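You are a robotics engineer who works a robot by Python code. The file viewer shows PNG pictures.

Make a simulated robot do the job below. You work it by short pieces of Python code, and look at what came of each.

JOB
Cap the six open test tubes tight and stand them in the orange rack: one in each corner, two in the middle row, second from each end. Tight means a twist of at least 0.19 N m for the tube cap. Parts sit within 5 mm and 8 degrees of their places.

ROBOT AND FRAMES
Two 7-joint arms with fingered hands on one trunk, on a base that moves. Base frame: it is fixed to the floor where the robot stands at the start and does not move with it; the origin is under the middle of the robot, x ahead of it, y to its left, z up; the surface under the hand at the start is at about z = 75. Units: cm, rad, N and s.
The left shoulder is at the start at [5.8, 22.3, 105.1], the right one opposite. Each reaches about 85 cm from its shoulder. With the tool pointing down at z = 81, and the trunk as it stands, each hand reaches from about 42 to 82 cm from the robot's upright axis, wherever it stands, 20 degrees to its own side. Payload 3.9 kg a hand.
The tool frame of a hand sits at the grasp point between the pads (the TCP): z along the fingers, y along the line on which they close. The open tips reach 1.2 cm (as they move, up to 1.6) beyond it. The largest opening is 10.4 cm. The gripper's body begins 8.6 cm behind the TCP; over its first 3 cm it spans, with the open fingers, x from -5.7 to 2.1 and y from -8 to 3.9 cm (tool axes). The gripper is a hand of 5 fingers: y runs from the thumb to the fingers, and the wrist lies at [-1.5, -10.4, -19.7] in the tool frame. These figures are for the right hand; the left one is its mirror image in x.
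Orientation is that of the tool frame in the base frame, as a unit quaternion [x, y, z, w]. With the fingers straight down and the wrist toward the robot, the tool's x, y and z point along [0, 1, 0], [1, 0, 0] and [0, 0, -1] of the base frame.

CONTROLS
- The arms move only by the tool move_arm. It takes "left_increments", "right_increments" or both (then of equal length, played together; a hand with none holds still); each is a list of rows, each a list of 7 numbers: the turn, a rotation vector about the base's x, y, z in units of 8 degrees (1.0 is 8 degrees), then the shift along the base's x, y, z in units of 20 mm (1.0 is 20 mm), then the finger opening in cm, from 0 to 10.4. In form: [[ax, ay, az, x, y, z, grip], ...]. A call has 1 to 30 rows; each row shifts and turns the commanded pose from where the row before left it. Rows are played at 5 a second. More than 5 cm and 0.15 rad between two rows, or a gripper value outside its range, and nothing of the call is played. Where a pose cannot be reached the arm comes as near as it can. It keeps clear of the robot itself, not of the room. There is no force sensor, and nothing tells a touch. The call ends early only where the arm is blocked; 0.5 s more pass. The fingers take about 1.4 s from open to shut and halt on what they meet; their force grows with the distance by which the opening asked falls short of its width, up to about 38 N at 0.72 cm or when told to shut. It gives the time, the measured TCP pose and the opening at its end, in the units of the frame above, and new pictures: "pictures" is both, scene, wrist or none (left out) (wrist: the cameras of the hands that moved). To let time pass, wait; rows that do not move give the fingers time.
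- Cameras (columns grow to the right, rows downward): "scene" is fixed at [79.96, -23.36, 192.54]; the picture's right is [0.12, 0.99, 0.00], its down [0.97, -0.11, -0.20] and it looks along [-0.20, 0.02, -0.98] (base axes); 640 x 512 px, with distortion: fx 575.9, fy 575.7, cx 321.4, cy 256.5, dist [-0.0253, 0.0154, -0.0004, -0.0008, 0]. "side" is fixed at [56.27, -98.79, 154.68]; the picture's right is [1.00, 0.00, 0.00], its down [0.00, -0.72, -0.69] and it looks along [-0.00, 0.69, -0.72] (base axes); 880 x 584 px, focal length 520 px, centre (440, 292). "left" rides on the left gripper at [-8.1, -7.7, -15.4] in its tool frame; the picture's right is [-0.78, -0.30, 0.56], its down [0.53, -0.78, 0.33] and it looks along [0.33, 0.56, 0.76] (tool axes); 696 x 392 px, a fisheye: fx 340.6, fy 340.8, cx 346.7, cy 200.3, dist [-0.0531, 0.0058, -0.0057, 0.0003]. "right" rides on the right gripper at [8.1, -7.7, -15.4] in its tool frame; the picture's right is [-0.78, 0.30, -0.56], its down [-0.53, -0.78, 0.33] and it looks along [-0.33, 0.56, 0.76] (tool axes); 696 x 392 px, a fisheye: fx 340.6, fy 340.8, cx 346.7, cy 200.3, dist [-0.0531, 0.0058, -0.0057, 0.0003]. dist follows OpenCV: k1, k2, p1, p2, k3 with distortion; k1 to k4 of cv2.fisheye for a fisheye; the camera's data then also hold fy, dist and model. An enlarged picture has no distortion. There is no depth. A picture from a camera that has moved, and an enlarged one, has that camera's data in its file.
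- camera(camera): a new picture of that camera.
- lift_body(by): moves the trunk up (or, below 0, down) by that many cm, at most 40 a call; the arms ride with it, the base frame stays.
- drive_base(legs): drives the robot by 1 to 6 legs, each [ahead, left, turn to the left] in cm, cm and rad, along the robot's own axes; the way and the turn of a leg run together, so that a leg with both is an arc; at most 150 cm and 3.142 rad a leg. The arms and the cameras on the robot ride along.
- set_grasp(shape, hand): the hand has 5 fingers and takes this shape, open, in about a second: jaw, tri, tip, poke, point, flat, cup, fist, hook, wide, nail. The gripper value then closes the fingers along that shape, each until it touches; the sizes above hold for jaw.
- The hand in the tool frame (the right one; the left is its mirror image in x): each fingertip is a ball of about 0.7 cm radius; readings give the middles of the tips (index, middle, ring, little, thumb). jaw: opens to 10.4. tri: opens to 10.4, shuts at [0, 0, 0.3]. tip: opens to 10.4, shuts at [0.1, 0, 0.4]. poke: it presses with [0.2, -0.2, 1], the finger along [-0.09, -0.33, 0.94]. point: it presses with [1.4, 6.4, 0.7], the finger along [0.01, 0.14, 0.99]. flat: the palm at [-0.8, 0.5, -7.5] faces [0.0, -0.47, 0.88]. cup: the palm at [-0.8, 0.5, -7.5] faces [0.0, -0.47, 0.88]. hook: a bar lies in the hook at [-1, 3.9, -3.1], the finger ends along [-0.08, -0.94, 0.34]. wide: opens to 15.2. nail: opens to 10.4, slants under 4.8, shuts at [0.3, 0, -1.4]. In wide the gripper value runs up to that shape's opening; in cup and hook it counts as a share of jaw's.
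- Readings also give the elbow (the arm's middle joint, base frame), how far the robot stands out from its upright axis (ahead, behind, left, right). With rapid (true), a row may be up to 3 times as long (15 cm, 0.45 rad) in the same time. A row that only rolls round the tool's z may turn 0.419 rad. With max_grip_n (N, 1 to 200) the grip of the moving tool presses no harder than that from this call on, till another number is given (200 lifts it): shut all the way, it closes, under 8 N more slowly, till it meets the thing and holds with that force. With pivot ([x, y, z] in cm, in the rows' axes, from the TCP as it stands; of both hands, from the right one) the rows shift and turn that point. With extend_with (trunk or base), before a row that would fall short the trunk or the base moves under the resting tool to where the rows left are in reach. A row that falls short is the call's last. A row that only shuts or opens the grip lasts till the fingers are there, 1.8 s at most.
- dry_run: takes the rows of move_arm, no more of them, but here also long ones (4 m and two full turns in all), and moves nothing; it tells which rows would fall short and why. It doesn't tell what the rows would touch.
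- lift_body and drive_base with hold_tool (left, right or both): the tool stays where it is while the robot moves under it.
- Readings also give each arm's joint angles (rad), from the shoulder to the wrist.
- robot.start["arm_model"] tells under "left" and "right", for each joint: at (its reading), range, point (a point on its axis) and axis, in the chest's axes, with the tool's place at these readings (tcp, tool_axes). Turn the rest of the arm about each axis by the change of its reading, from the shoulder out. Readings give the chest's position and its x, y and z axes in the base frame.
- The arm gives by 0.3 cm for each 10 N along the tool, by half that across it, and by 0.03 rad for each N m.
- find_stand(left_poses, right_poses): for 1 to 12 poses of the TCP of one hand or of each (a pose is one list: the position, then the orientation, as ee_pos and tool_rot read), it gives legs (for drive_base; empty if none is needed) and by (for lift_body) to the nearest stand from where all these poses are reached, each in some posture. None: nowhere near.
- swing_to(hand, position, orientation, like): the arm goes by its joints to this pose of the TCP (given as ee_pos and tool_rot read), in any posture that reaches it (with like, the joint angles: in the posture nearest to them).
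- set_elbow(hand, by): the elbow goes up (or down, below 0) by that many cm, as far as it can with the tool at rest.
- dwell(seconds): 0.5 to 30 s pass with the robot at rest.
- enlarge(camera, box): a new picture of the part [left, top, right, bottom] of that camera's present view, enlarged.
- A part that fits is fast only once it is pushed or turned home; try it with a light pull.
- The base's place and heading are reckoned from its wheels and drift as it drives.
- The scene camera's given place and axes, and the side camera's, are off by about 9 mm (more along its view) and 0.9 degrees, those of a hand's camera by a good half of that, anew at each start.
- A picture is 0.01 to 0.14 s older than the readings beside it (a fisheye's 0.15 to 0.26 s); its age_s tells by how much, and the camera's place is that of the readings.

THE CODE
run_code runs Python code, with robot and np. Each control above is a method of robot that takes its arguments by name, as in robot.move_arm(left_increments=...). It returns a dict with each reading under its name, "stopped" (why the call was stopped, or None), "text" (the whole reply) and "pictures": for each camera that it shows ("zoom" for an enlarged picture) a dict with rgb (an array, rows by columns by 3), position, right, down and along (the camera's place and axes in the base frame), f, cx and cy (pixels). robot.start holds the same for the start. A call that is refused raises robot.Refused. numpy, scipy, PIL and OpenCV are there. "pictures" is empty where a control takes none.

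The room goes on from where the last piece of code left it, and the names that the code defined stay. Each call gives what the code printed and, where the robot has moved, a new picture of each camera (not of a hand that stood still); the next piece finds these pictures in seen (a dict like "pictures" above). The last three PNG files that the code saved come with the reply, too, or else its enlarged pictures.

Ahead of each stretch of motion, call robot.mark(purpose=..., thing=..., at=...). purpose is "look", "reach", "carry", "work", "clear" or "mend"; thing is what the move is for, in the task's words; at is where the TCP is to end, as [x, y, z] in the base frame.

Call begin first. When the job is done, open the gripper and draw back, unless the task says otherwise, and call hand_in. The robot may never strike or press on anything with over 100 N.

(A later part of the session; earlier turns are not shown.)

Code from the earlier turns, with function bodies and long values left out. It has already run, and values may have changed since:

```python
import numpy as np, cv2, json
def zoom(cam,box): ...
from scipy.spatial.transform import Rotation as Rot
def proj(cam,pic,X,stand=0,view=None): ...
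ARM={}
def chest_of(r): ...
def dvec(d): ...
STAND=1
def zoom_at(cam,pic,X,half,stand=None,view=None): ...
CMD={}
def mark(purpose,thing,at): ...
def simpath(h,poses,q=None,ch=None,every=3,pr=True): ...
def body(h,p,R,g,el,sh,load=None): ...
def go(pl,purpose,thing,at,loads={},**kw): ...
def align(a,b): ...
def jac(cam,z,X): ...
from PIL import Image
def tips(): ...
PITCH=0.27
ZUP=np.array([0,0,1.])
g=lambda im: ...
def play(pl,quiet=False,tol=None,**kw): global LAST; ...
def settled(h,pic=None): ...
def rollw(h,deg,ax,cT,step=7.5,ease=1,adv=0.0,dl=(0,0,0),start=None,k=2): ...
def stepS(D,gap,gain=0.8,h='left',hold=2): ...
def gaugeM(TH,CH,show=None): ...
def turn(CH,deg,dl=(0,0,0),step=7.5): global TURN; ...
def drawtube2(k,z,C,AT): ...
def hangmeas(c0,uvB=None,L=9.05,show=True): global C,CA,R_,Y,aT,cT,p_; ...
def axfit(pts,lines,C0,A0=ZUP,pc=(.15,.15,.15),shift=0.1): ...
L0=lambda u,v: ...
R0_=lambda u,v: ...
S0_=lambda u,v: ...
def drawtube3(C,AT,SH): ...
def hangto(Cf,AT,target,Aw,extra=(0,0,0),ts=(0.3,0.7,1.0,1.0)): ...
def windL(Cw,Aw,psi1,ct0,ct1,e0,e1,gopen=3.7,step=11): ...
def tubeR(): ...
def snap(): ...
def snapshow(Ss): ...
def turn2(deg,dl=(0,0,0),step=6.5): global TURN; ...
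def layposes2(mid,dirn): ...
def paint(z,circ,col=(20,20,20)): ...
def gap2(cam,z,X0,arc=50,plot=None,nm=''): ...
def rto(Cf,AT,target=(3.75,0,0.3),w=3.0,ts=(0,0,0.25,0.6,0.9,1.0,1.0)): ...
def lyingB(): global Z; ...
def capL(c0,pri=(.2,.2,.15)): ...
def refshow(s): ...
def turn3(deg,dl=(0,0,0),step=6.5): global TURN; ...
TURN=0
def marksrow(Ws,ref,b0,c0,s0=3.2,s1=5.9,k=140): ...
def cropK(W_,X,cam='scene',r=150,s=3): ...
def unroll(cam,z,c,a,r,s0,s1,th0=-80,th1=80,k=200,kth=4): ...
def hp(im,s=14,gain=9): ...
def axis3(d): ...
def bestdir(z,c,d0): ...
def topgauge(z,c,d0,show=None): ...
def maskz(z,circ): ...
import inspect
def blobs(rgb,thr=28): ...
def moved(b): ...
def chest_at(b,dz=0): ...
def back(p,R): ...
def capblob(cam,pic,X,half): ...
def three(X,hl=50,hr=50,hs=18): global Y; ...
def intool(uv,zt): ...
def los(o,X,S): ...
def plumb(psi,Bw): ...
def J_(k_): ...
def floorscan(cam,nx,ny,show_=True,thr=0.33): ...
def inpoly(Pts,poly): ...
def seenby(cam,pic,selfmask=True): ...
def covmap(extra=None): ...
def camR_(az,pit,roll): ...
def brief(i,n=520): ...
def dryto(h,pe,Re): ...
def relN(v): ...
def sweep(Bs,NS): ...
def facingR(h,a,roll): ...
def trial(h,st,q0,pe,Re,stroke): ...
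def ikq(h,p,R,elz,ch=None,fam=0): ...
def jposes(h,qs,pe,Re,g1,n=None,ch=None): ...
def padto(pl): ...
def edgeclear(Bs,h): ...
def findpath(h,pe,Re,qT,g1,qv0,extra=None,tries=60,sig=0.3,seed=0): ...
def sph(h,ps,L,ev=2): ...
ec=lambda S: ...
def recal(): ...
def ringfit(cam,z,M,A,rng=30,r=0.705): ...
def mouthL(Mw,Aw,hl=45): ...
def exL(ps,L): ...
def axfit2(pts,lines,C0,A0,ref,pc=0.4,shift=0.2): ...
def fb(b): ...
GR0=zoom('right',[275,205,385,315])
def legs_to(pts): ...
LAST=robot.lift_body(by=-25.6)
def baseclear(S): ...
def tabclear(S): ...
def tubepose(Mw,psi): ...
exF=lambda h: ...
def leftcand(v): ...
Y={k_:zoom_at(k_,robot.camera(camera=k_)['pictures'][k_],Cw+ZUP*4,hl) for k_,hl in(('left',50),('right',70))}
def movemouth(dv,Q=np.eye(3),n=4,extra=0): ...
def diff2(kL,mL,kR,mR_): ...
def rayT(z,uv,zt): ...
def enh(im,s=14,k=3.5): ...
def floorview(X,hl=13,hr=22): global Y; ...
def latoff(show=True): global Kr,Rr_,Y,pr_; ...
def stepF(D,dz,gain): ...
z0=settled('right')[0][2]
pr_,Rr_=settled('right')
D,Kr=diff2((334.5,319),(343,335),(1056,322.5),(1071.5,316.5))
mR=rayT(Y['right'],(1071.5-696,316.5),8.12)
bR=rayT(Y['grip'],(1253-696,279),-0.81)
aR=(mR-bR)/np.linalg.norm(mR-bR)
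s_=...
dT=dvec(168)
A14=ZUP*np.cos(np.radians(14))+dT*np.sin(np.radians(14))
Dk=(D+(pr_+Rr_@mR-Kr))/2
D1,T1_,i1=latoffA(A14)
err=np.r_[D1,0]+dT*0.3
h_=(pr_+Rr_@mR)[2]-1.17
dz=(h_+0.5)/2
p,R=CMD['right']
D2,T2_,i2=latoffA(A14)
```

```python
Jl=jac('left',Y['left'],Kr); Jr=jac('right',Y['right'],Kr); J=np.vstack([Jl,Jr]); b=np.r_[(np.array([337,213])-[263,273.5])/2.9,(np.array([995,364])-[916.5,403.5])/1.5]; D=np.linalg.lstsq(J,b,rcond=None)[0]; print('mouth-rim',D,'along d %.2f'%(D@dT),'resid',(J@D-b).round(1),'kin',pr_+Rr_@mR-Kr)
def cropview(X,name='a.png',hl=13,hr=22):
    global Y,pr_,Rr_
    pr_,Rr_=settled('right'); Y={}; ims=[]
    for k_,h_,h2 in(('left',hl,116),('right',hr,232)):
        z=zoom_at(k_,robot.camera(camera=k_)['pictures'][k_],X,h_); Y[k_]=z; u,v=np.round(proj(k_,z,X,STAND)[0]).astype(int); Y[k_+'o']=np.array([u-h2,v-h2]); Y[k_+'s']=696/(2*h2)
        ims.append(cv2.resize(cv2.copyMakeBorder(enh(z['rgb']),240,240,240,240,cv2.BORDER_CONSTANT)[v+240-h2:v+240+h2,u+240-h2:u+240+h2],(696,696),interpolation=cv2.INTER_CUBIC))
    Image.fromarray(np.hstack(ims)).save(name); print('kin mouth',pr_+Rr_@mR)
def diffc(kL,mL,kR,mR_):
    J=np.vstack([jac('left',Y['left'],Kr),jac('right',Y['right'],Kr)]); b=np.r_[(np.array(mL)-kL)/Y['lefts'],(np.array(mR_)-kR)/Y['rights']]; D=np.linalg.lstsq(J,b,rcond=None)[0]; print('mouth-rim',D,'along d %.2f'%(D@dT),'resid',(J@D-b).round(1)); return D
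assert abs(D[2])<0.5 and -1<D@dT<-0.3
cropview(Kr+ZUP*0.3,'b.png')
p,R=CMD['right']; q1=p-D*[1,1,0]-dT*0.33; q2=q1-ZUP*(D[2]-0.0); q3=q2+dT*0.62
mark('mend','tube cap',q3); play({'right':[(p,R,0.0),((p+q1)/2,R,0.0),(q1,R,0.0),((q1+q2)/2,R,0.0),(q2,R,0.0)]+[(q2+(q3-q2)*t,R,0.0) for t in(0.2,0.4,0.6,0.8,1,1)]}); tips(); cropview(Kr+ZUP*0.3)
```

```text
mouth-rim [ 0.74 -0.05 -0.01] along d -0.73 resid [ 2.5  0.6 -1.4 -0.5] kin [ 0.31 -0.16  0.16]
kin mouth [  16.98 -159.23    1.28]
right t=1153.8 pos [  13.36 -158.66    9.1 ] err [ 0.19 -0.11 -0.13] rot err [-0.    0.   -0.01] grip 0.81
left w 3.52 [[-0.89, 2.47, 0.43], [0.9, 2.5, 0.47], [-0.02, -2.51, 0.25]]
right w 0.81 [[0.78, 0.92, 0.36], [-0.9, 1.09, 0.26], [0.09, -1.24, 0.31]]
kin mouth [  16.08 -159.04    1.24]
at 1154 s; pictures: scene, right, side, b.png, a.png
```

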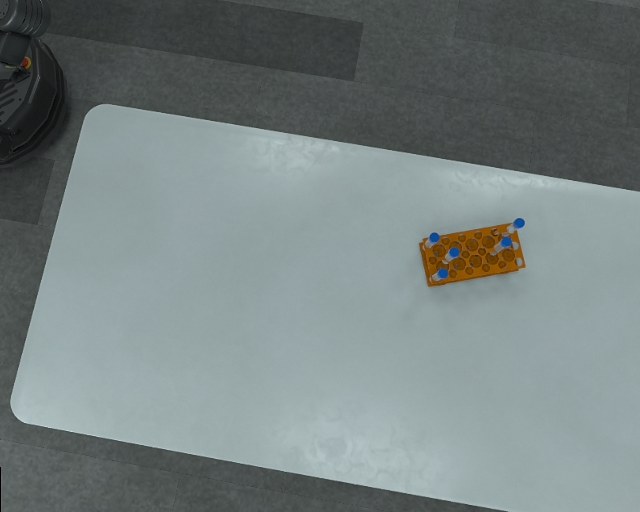

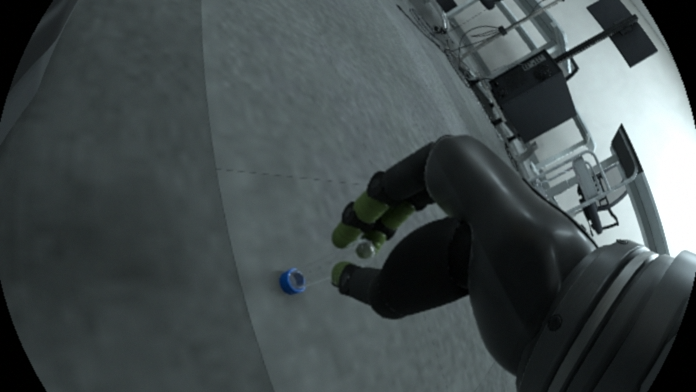

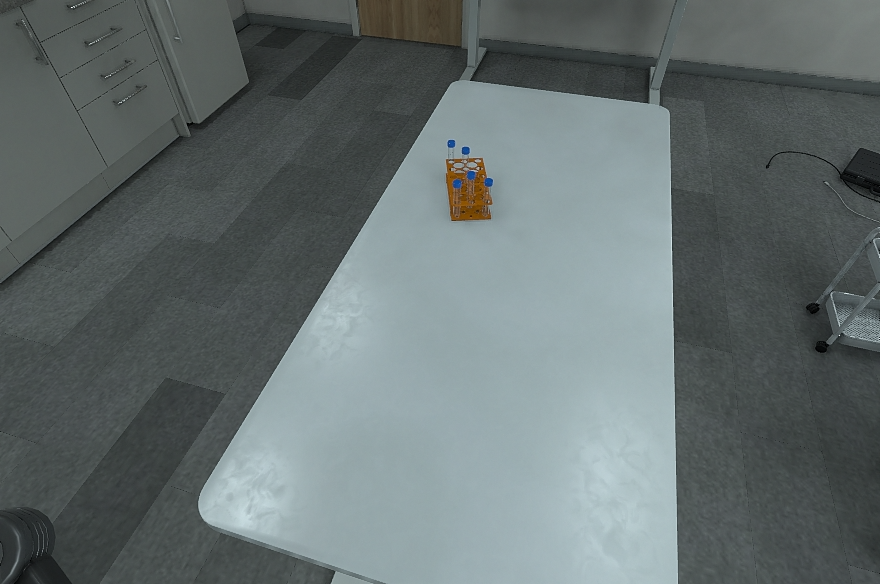

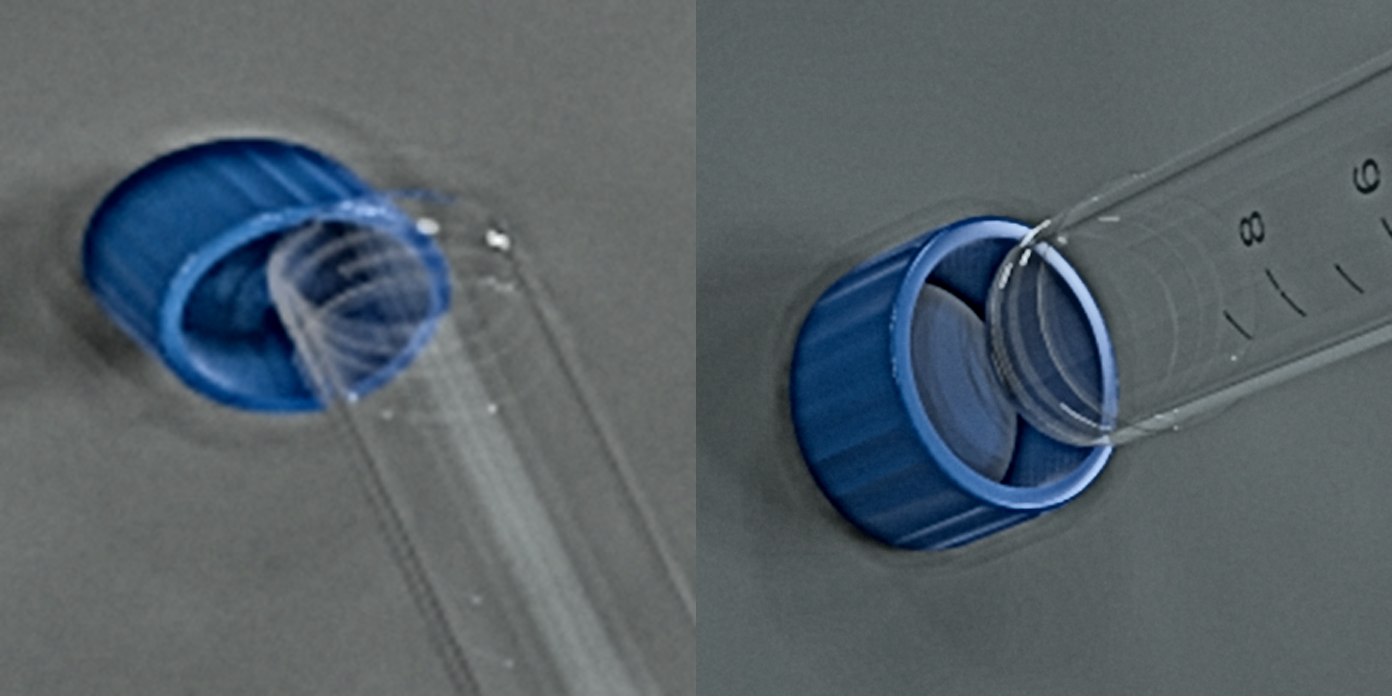

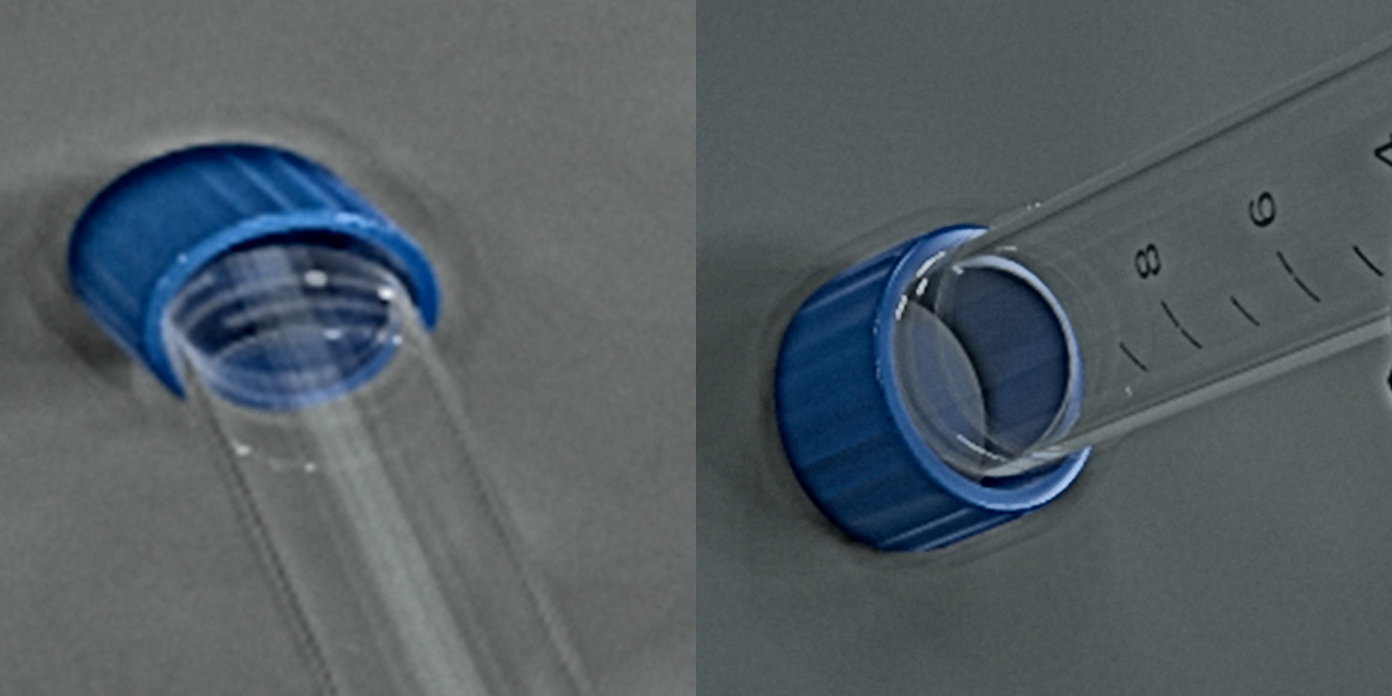

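```python
p,R=CMD['right']; m=p+R@mR; rv=Rot.from_matrix(align(Rr_@aR,-ZUP)).as_rotvec(); o=[(p,R,0.0)]
for dep,t,dr in((0.07,0,0.04),(0.13,0.04,0.08),(0.18,0.15,0.1),(0.22,0.32,0.1),(0.27,0.52,0.1),(0.32,0.72,0.1),(0.37,0.89,0.08),(0.42,1,0.06),(0.47,1,0.05),(0.47,1,0.05)):
    Q=Rot.from_rotvec(rv*t).as_matrix(); o.append((m-ZUP*dep+dT*dr+Q@(p-m),Q@R,0.0))
go({'right':o},'work','tube cap',o[-1][0]); tips(); Kr=Kr+dT*0.15; cropview(Kr+ZUP*0.3); GR1=zoom('right',[275,205,385,315]); Image.fromarray(np.hstack([enh(Y['grip']['rgb'],k=2) if 'grip' in Y else g(GR0['rgb']),enh(GR1['rgb'],k=2)])).save('b.png')
```

```text
rows 10 | every row is in reach
right t=1155.9 pos [  15.17 -159.03    8.88] err [ 0.12 -0.11 -0.19] rot err [ 0.  0. -0.] grip 0.81
left w 3.52 [[-0.89, 2.47, 0.43], [0.9, 2.5, 0.47], [-0.02, -2.51, 0.25]]
right w 0.81 [[0.78, 0.92, 0.36], [-0.9, 1.09, 0.26], [0.09, -1.24, 0.31]]
kin mouth [  15.82 -158.93    0.87]
at 1156 s; pictures: scene, right, side, a.png, b.png
```

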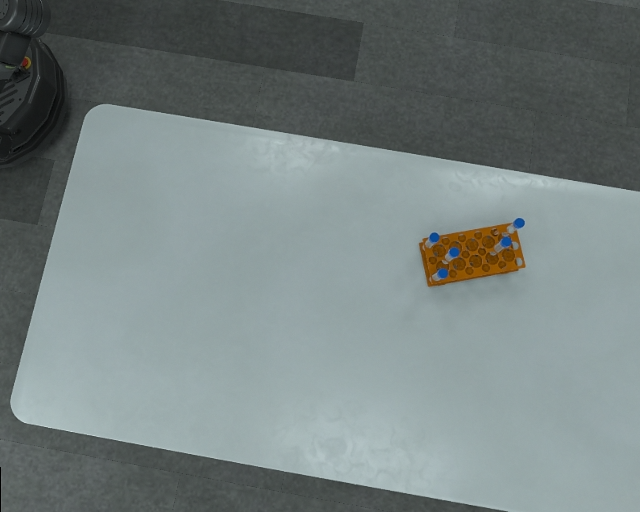

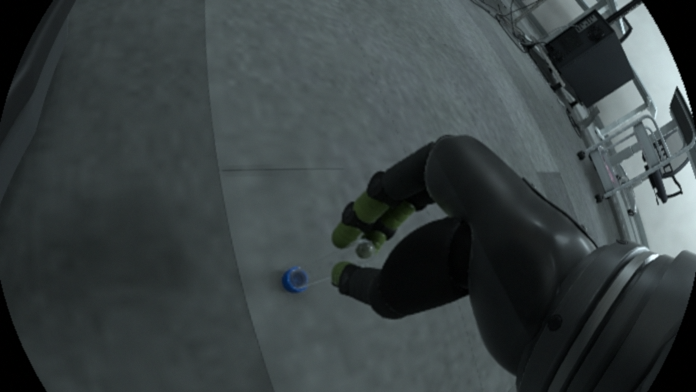

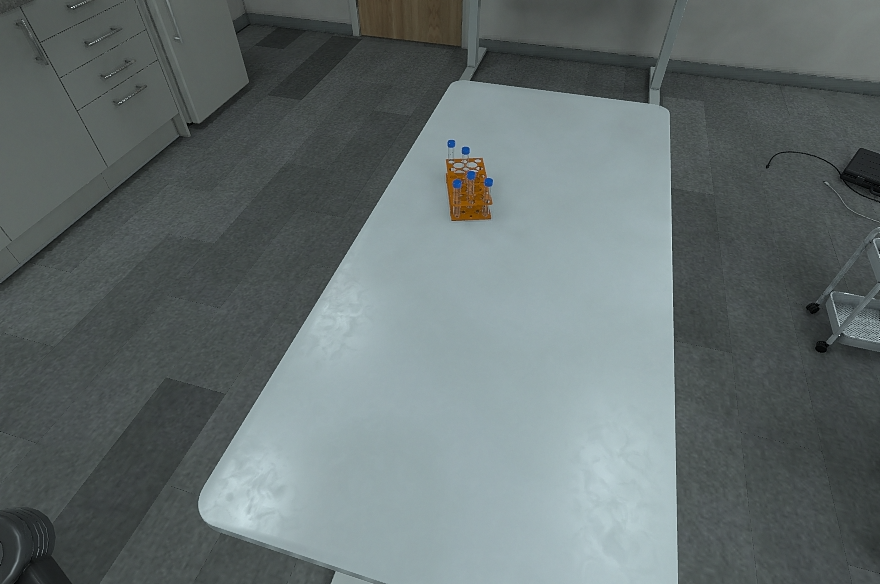

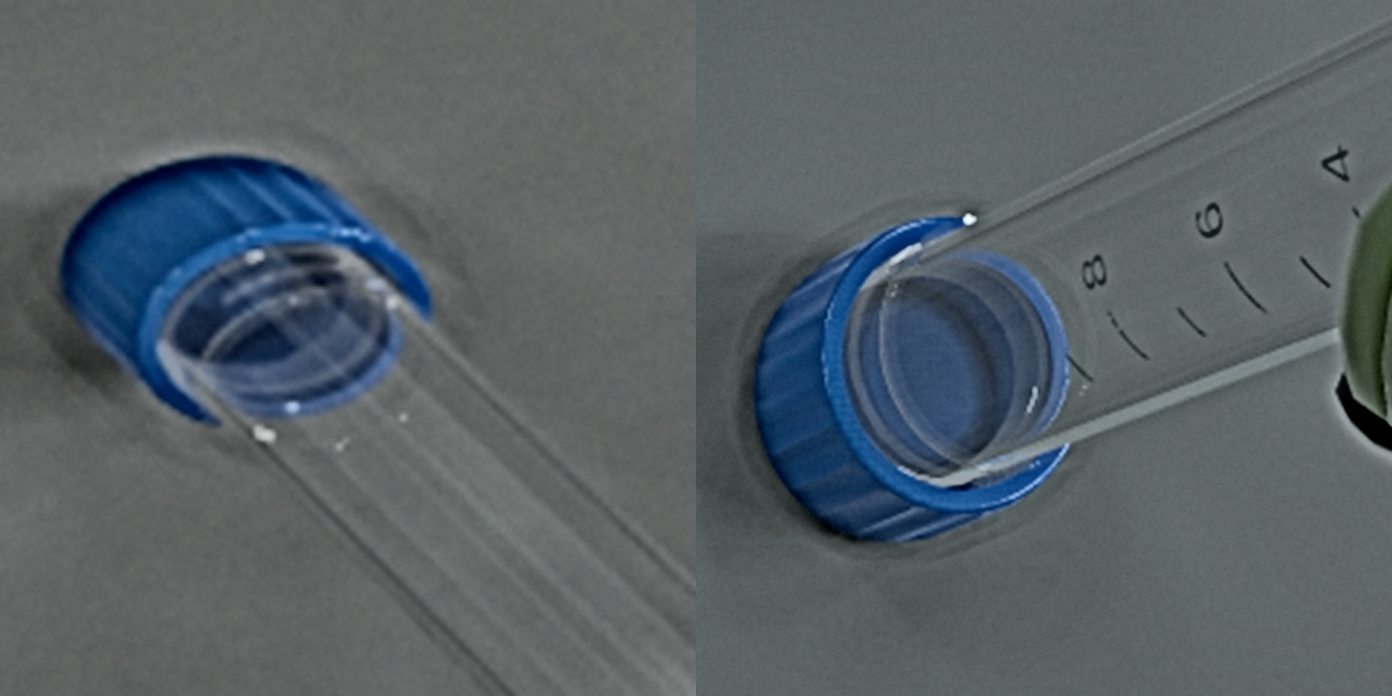

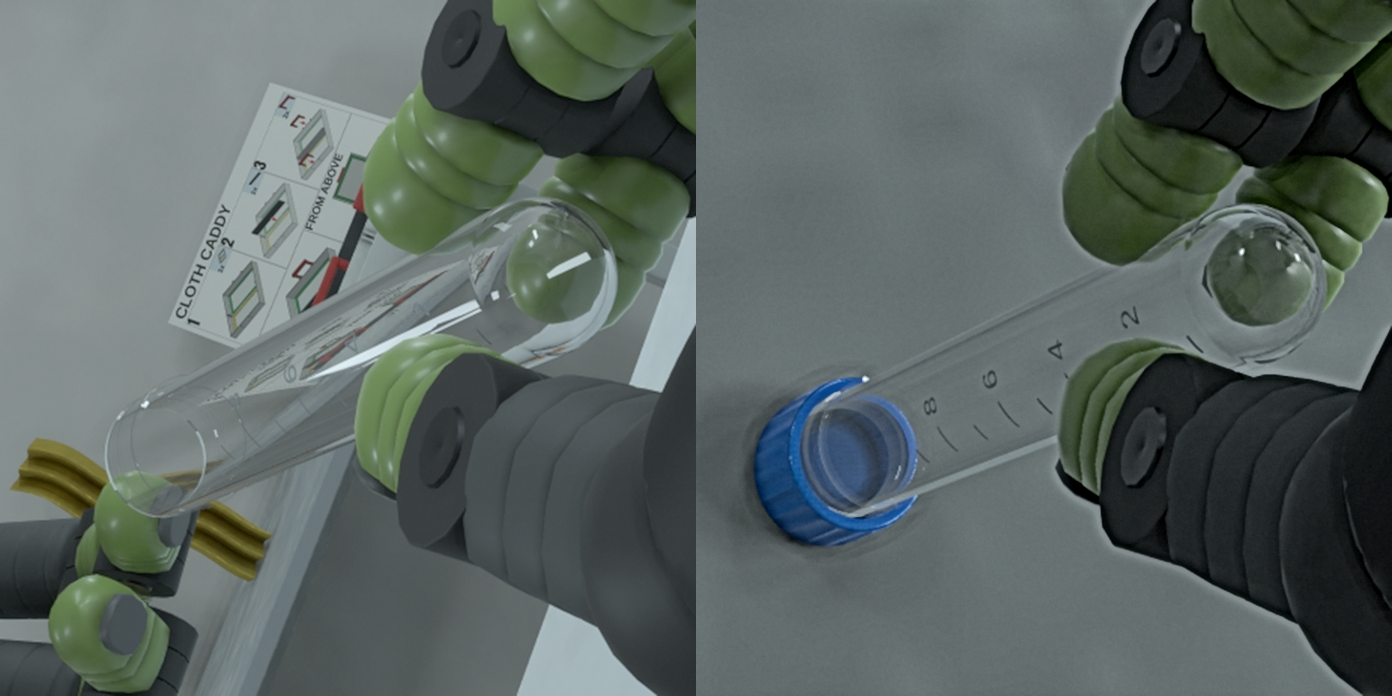

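```python
mR=np.array([-0.3,-0.14,8.12]); Kr=np.r_[(pr_+Rr_@mR)[:2],1.115]; D1,T1_,i1=latoff(); Av=np.r_[T1_,1.0]; Av/=np.linalg.norm(Av); assert np.linalg.norm(T1_)<0.06
p,R=CMD['right']; m=p+R@mR; Q=align(Av,ZUP); aR=Rr_.T@-Av; q=m+Q@(p-m); zc1=p[2]
mark('work','tube cap',q-ZUP*0.36); play({'right':[(p,R,0.0),(q-ZUP*0.08,Q@R,0.0),(q-ZUP*0.2,Q@R,0.0),(q-ZUP*0.3,Q@R,0.0),(q-ZUP*0.38,Q@R,0.0),(q-ZUP*0.38,Q@R,0.0)]}); tips(); D1,T1_,i1=latoff(); cropview(Kr+ZUP*0.3)
GR2=zoom('right',[275,205,385,315]); Image.fromarray(np.hstack([enh(GR1['rgb'],k=2),enh(GR2['rgb'],k=2)])).save('b.png')
```

```text
left offset px 4.1 (46 px/cm) slope 1.1 deg width 1.02 cap width 1.97 rim px [350.  335.9]
right offset px -1.0 (102 px/cm) slope 1.6 deg width 1.00 cap width 1.95 rim px [367.9 350.9]
axis-cap [-0.09  0.02] lean [-1.5 -1.5] mouth z by kinematics 0.89
right t=1157.0 pos [  15.58 -158.82    8.66] err [ 0.33 -0.11 -0.03] rot err [ 0.  0. -0.] grip 0.82
left w 3.52 [[-0.89, 2.47, 0.43], [0.9, 2.5, 0.47], [-0.02, -2.51, 0.25]]
right w 0.82 [[0.78, 0.92, 0.36], [-0.9, 1.09, 0.26], [0.09, -1.24, 0.31]]
left offset px 3.2 (46 px/cm) slope -0.5 deg width 1.00 cap width 1.97 rim px [346.8 333.2]
right offset px 0.0 (103 px/cm) slope 0.5 deg width 1.00 cap width 1.95 rim px [389.2 347.8]
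axis-cap [-0.07  0.01] lean [ 0.4 -0.5] mouth z by kinematics 0.75
kin mouth [  16.18 -158.93    0.75]
at 1157 s; pictures: scene, side, a.png, b.png
```

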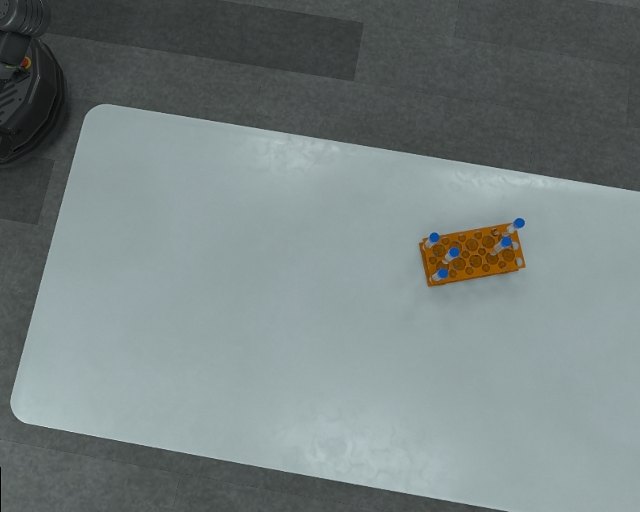

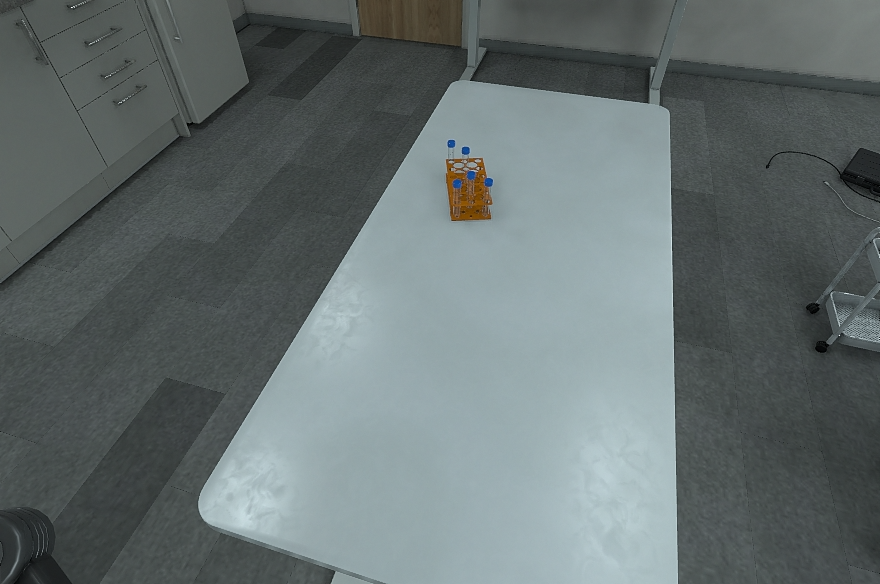

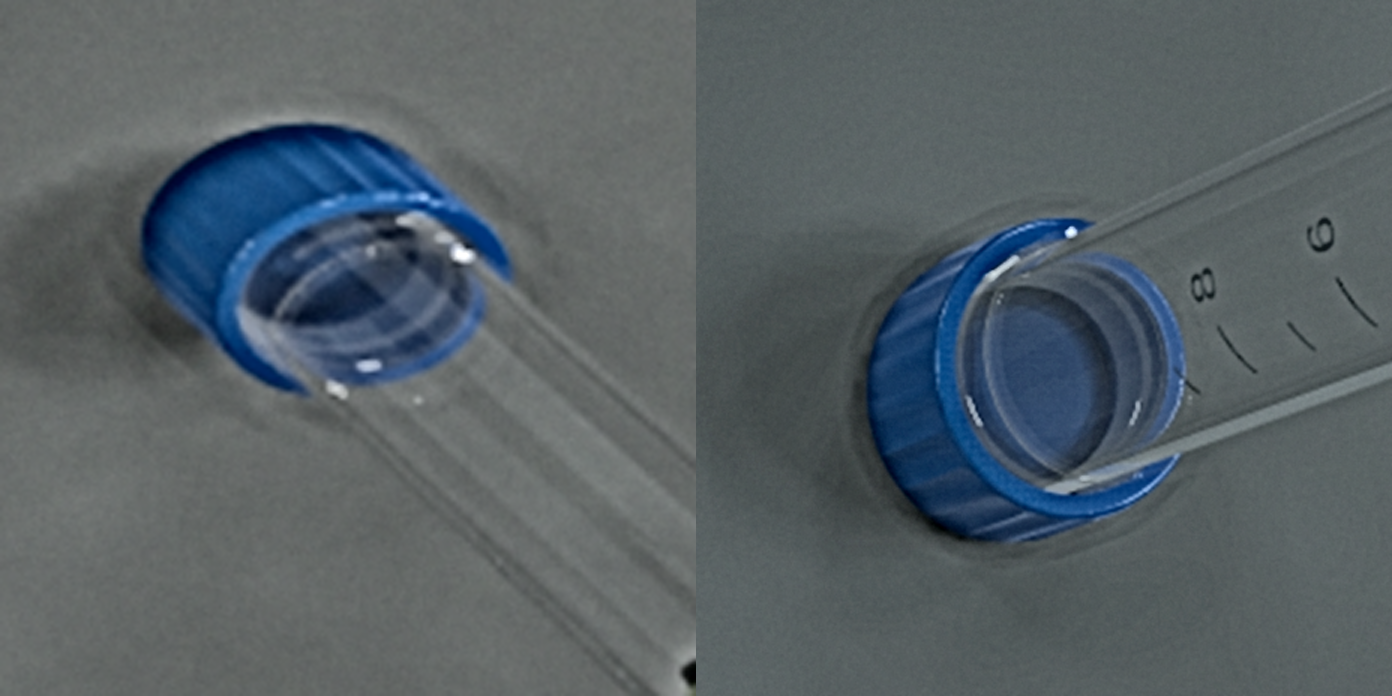

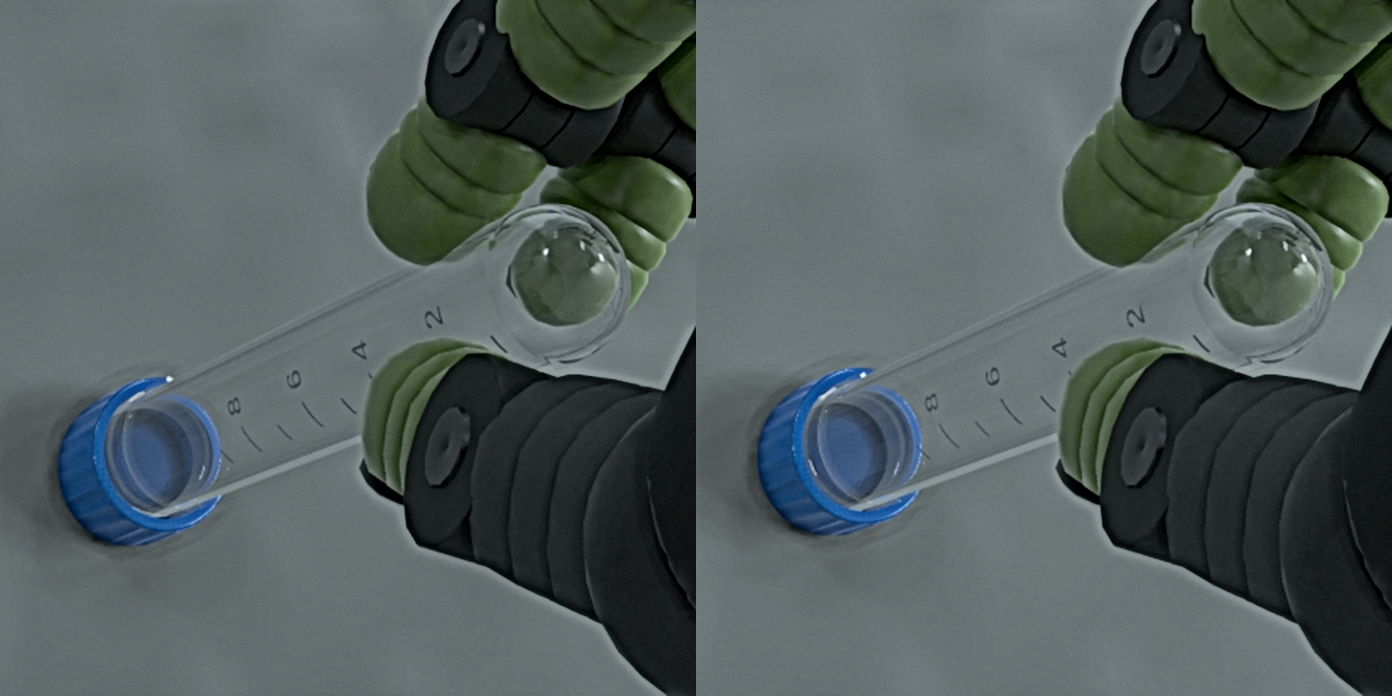

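```python
import inspect
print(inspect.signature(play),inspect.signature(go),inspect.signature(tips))
print(CMD['right'][0],LAST['right_joint angles'],ARM['right']['lo'],ARM['right']['hi'],PITCH,mR,aR)
ps=rollw('right',300,ZUP,mR,step=7.5,ease=0,adv=PITCH*300/360)
L=simpath('right',ps,every=2)
ch=chest_of(LAST); sh=ch[0]+ch[1]@ARM['right']['pt'][1]
print([round(baseclear(np.vstack(body('right',p,R,g_,l[1],sh,None))),1) for (p,R,g_),l in list(zip(ps,L))[::2]])
cropview(Kr+ZUP*0.3); Image.fromarray(np.hstack([enh(robot.camera(camera='left')['pictures']['left']['rgb']),enh(robot.camera(camera='right')['pictures']['right']['rgb'])])).save('b.png')
```

```text
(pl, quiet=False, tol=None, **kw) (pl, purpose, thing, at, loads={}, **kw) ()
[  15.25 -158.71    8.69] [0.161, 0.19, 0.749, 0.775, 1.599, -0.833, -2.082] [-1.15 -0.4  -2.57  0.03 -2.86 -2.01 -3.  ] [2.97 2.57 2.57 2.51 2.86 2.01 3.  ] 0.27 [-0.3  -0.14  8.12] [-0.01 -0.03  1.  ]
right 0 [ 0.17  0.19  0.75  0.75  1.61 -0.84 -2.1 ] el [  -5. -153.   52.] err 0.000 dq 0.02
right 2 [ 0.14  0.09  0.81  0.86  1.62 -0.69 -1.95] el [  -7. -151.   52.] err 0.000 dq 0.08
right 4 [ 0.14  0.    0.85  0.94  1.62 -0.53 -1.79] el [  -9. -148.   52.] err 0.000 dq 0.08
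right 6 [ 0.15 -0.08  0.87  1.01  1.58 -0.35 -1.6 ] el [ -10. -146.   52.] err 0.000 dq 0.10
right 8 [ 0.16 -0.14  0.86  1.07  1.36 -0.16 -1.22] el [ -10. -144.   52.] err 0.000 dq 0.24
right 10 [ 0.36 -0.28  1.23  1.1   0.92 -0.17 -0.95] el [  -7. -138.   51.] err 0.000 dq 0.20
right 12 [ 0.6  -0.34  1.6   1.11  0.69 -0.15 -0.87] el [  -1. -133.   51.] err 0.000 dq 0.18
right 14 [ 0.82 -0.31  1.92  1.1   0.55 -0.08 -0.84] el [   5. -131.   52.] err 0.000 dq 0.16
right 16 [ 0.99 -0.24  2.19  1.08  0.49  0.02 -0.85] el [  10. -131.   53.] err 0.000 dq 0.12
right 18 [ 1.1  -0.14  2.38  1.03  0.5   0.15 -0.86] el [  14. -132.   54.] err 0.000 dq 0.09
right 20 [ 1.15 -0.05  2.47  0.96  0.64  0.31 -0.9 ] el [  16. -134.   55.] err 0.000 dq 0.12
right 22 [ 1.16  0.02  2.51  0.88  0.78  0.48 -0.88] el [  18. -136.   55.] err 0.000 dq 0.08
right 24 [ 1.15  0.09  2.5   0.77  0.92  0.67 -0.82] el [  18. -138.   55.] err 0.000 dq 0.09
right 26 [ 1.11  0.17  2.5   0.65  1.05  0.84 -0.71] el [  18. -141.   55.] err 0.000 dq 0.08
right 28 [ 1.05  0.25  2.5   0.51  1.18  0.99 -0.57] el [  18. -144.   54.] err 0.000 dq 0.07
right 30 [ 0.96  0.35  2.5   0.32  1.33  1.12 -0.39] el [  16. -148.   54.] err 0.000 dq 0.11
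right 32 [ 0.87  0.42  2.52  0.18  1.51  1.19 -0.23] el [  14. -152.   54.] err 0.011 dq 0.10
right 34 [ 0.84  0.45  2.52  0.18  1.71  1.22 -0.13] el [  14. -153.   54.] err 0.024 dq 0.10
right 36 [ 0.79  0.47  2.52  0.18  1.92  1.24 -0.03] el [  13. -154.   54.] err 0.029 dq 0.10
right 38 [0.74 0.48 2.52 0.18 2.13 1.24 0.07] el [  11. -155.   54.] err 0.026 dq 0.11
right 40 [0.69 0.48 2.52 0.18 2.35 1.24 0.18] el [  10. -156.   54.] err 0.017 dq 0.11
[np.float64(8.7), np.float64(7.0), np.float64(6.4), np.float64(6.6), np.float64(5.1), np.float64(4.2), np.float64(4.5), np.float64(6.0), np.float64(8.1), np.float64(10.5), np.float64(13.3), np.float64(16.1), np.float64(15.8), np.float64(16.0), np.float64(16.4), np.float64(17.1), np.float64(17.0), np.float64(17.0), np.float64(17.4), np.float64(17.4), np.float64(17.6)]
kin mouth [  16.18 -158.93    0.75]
at 1157 s; pictures: a.png, b.png
```

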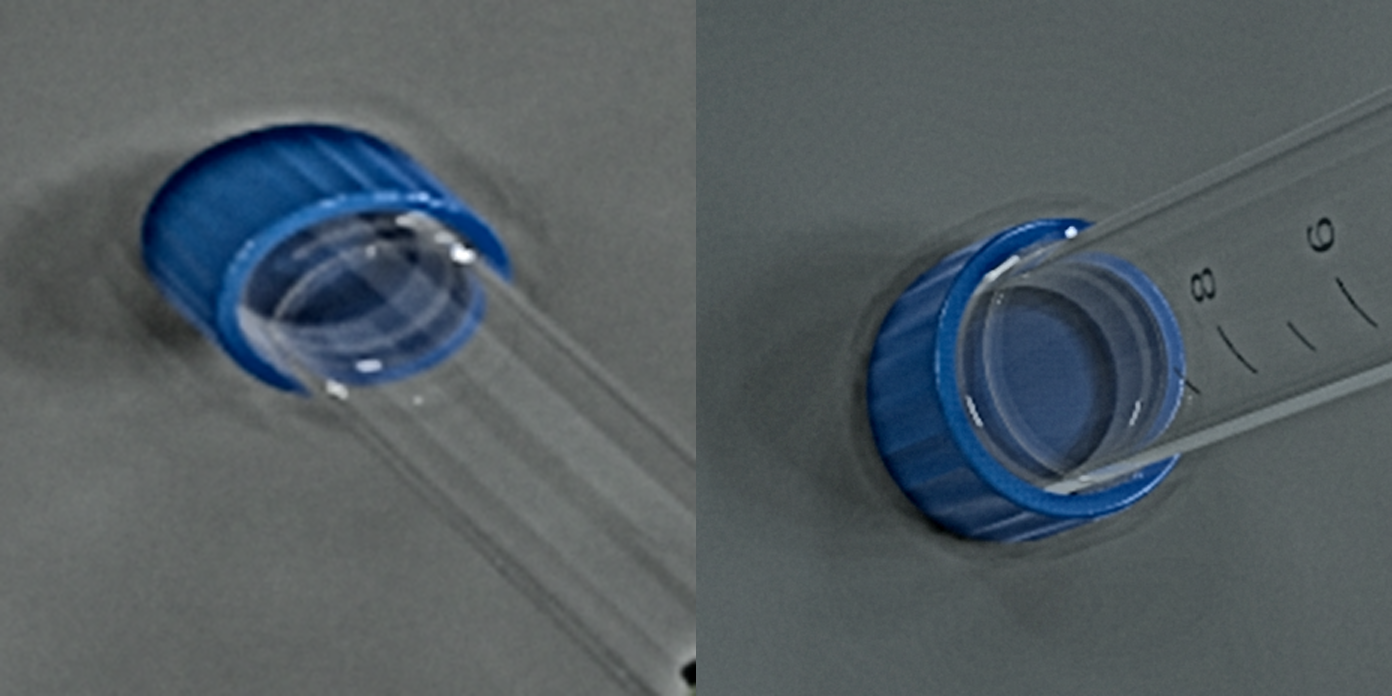

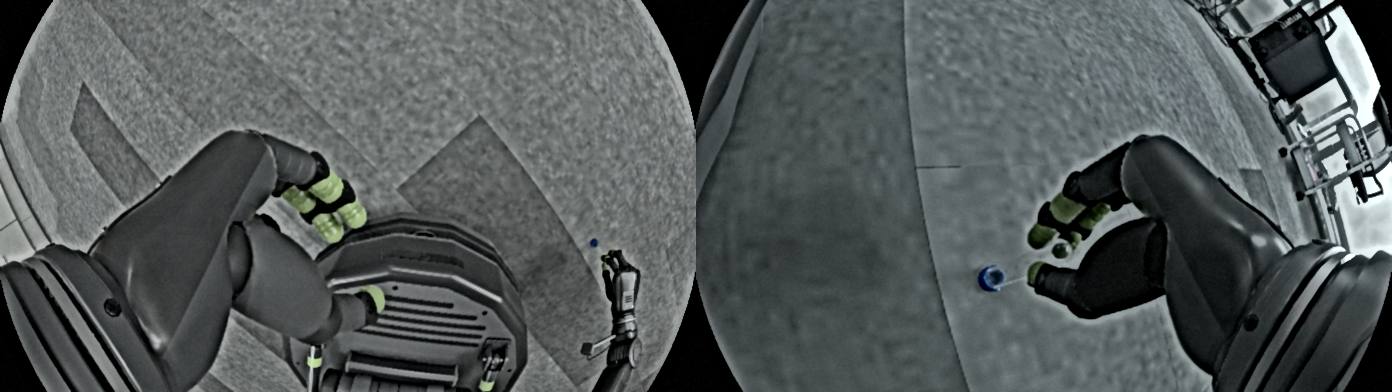

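```python
def turnF(deg,dz=0.0,step=6):
    global TURN
    ps=rollw('right',deg,ZUP,mR,step=step,ease=1,adv=PITCH*deg/360+dz); TURN+=deg
    mark('work','tube cap',ps[-1][0]); play({'right':ps+[ps[-1]]}); tips()
def leftcap(h=9):
    z=zoom_at('left',robot.camera(camera='left')['pictures']['left'],Kr,h); return z
TURN=0; YL0=Y['left']; YR0=Y['right']; A0=np.array(Image.open('a.png'))
turnF(45)
cropview(Kr+ZUP*0.3); A1=np.array(Image.open('a.png')); Image.fromarray(np.vstack([A0,A1])).save('a.png')
GR3=zoom('right',[275,205,385,315]); Image.fromarray(np.hstack([enh(GR2['rgb'],k=2),enh(GR3['rgb'],k=2)])).save('b.png'); print(LAST['right_joint angles'],CMD['right'][0],pr_)
```

```text
right t=1159.3 pos [  15.67 -158.79    8.76] err [ 0.27 -0.19  0.1 ] rot err [0. 0. 0.] grip 0.92
left w 3.52 [[-0.89, 2.47, 0.43], [0.9, 2.5, 0.47], [-0.02, -2.51, 0.25]]
right w 0.92 [[0.9, 0.84, 0.38], [-0.9, 1.09, 0.26], [0.01, -1.16, 0.1]]
kin mouth [  16.21 -158.93    0.5 ]
[0.103, -0.035, 0.756, 1.018, 1.679, -0.288, -1.592] [  15.4  -158.6     8.66] [  16.14 -158.7     8.62]
at 1159 s; pictures: scene, right, side, a.png, b.png
```

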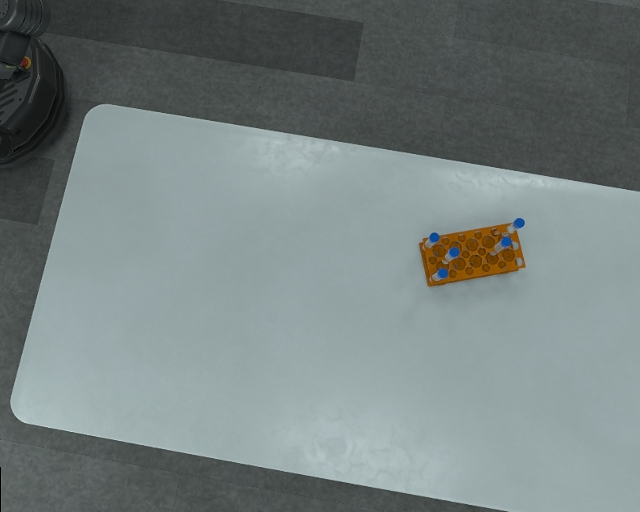

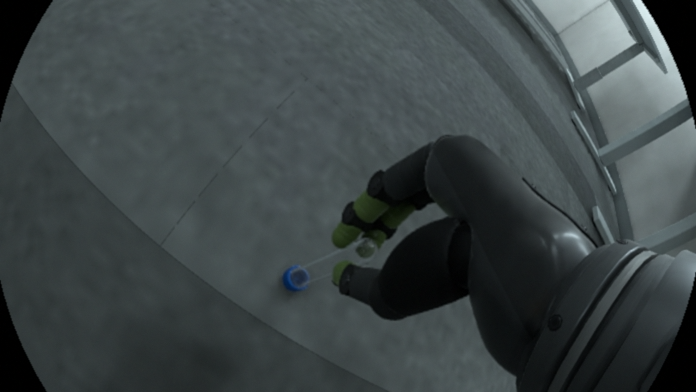

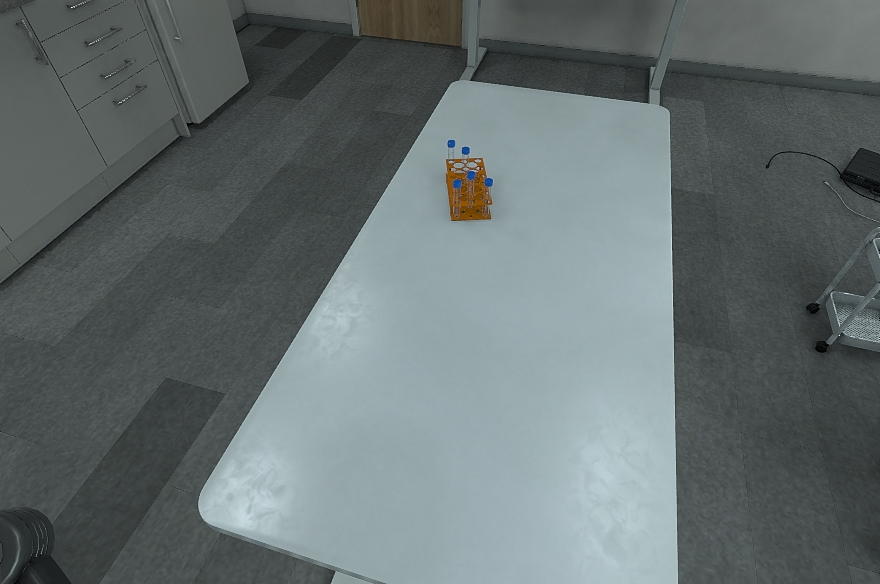

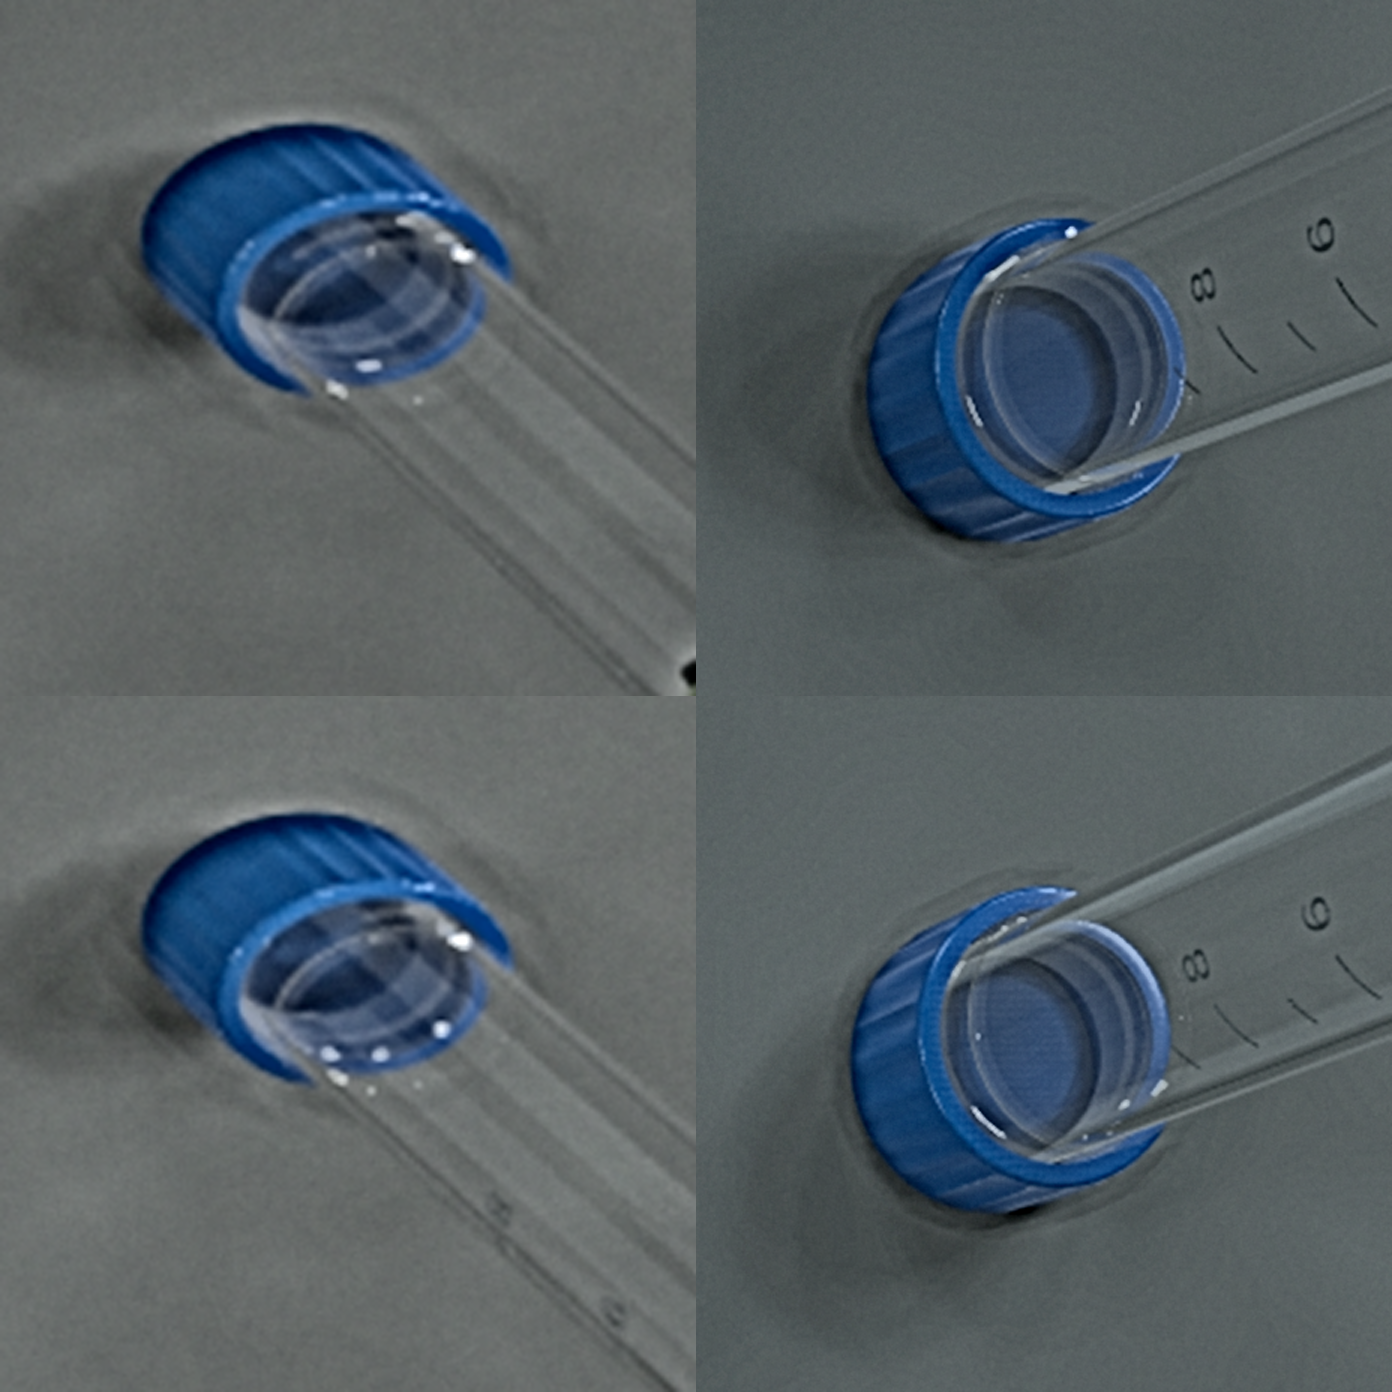

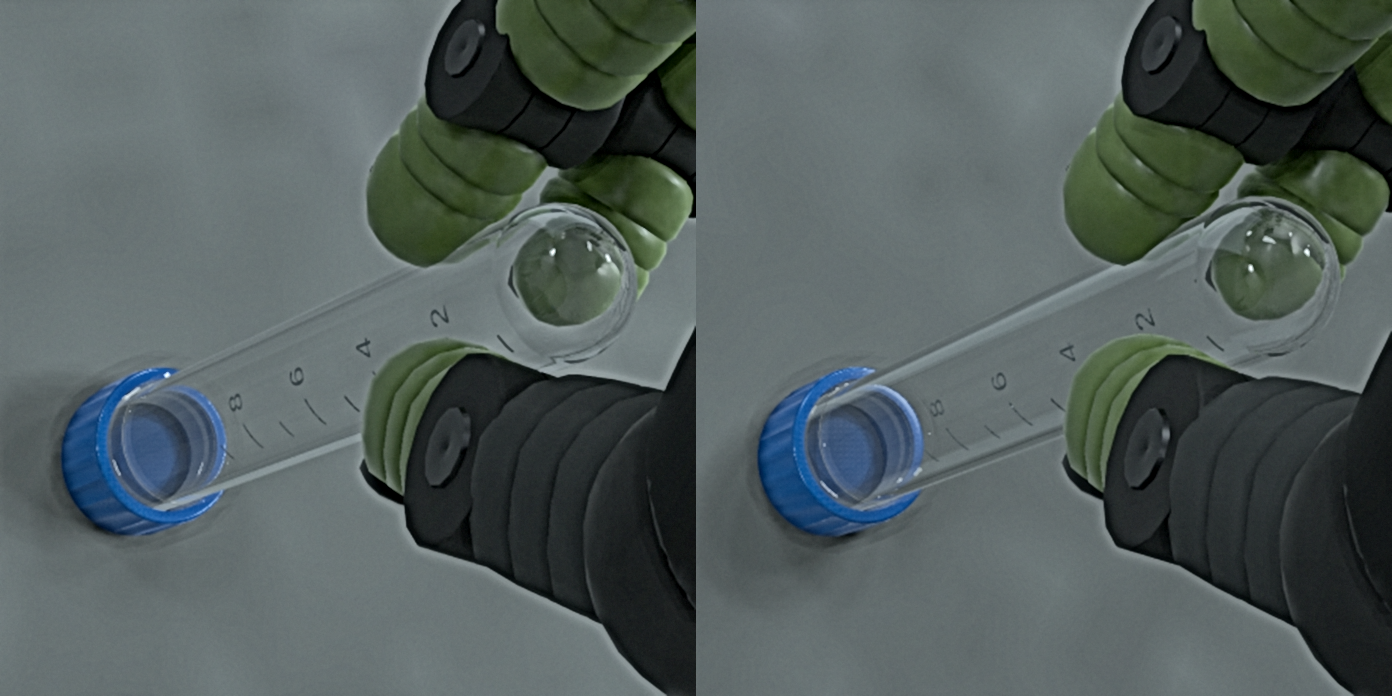

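```python
turnF(52,dz=0.02,step=5)
cropview(Kr+ZUP*0.3); A2=np.array(Image.open('a.png')); Image.fromarray(np.vstack([A1,A2])).save('a.png')
GR4=zoom('right',[275,205,385,315]); Image.fromarray(np.hstack([enh(GR3['rgb'],k=2),enh(GR4['rgb'],k=2)])).save('b.png'); print(LAST['right_joint angles'],CMD['right'][0],pr_,LAST['right_elbow'] if 'right_elbow' in LAST else [k for k in LAST])
```

```text
right t=1162.1 pos [  15.75 -158.64    8.68] err [ 0.13 -0.    0.08] rot err [0. 0. 0.] grip 0.96
left w 3.52 [[-0.89, 2.47, 0.43], [0.9, 2.5, 0.47], [-0.02, -2.51, 0.25]]
right w 0.96 [[0.87, 0.87, 0.32], [-0.9, 1.09, 0.26], [0.01, -1.16, 0.1]]
kin mouth [  16.18 -158.74    0.52]
[0.073, 0.141, 0.14, 1.114, 2.375, 0.728, -1.08] [  15.62 -158.64    8.6 ] [  16.33 -158.54    8.65] [-8.7, -152.22, 52.93]
at 1162 s; pictures: scene, right, side, a.png, b.png
```

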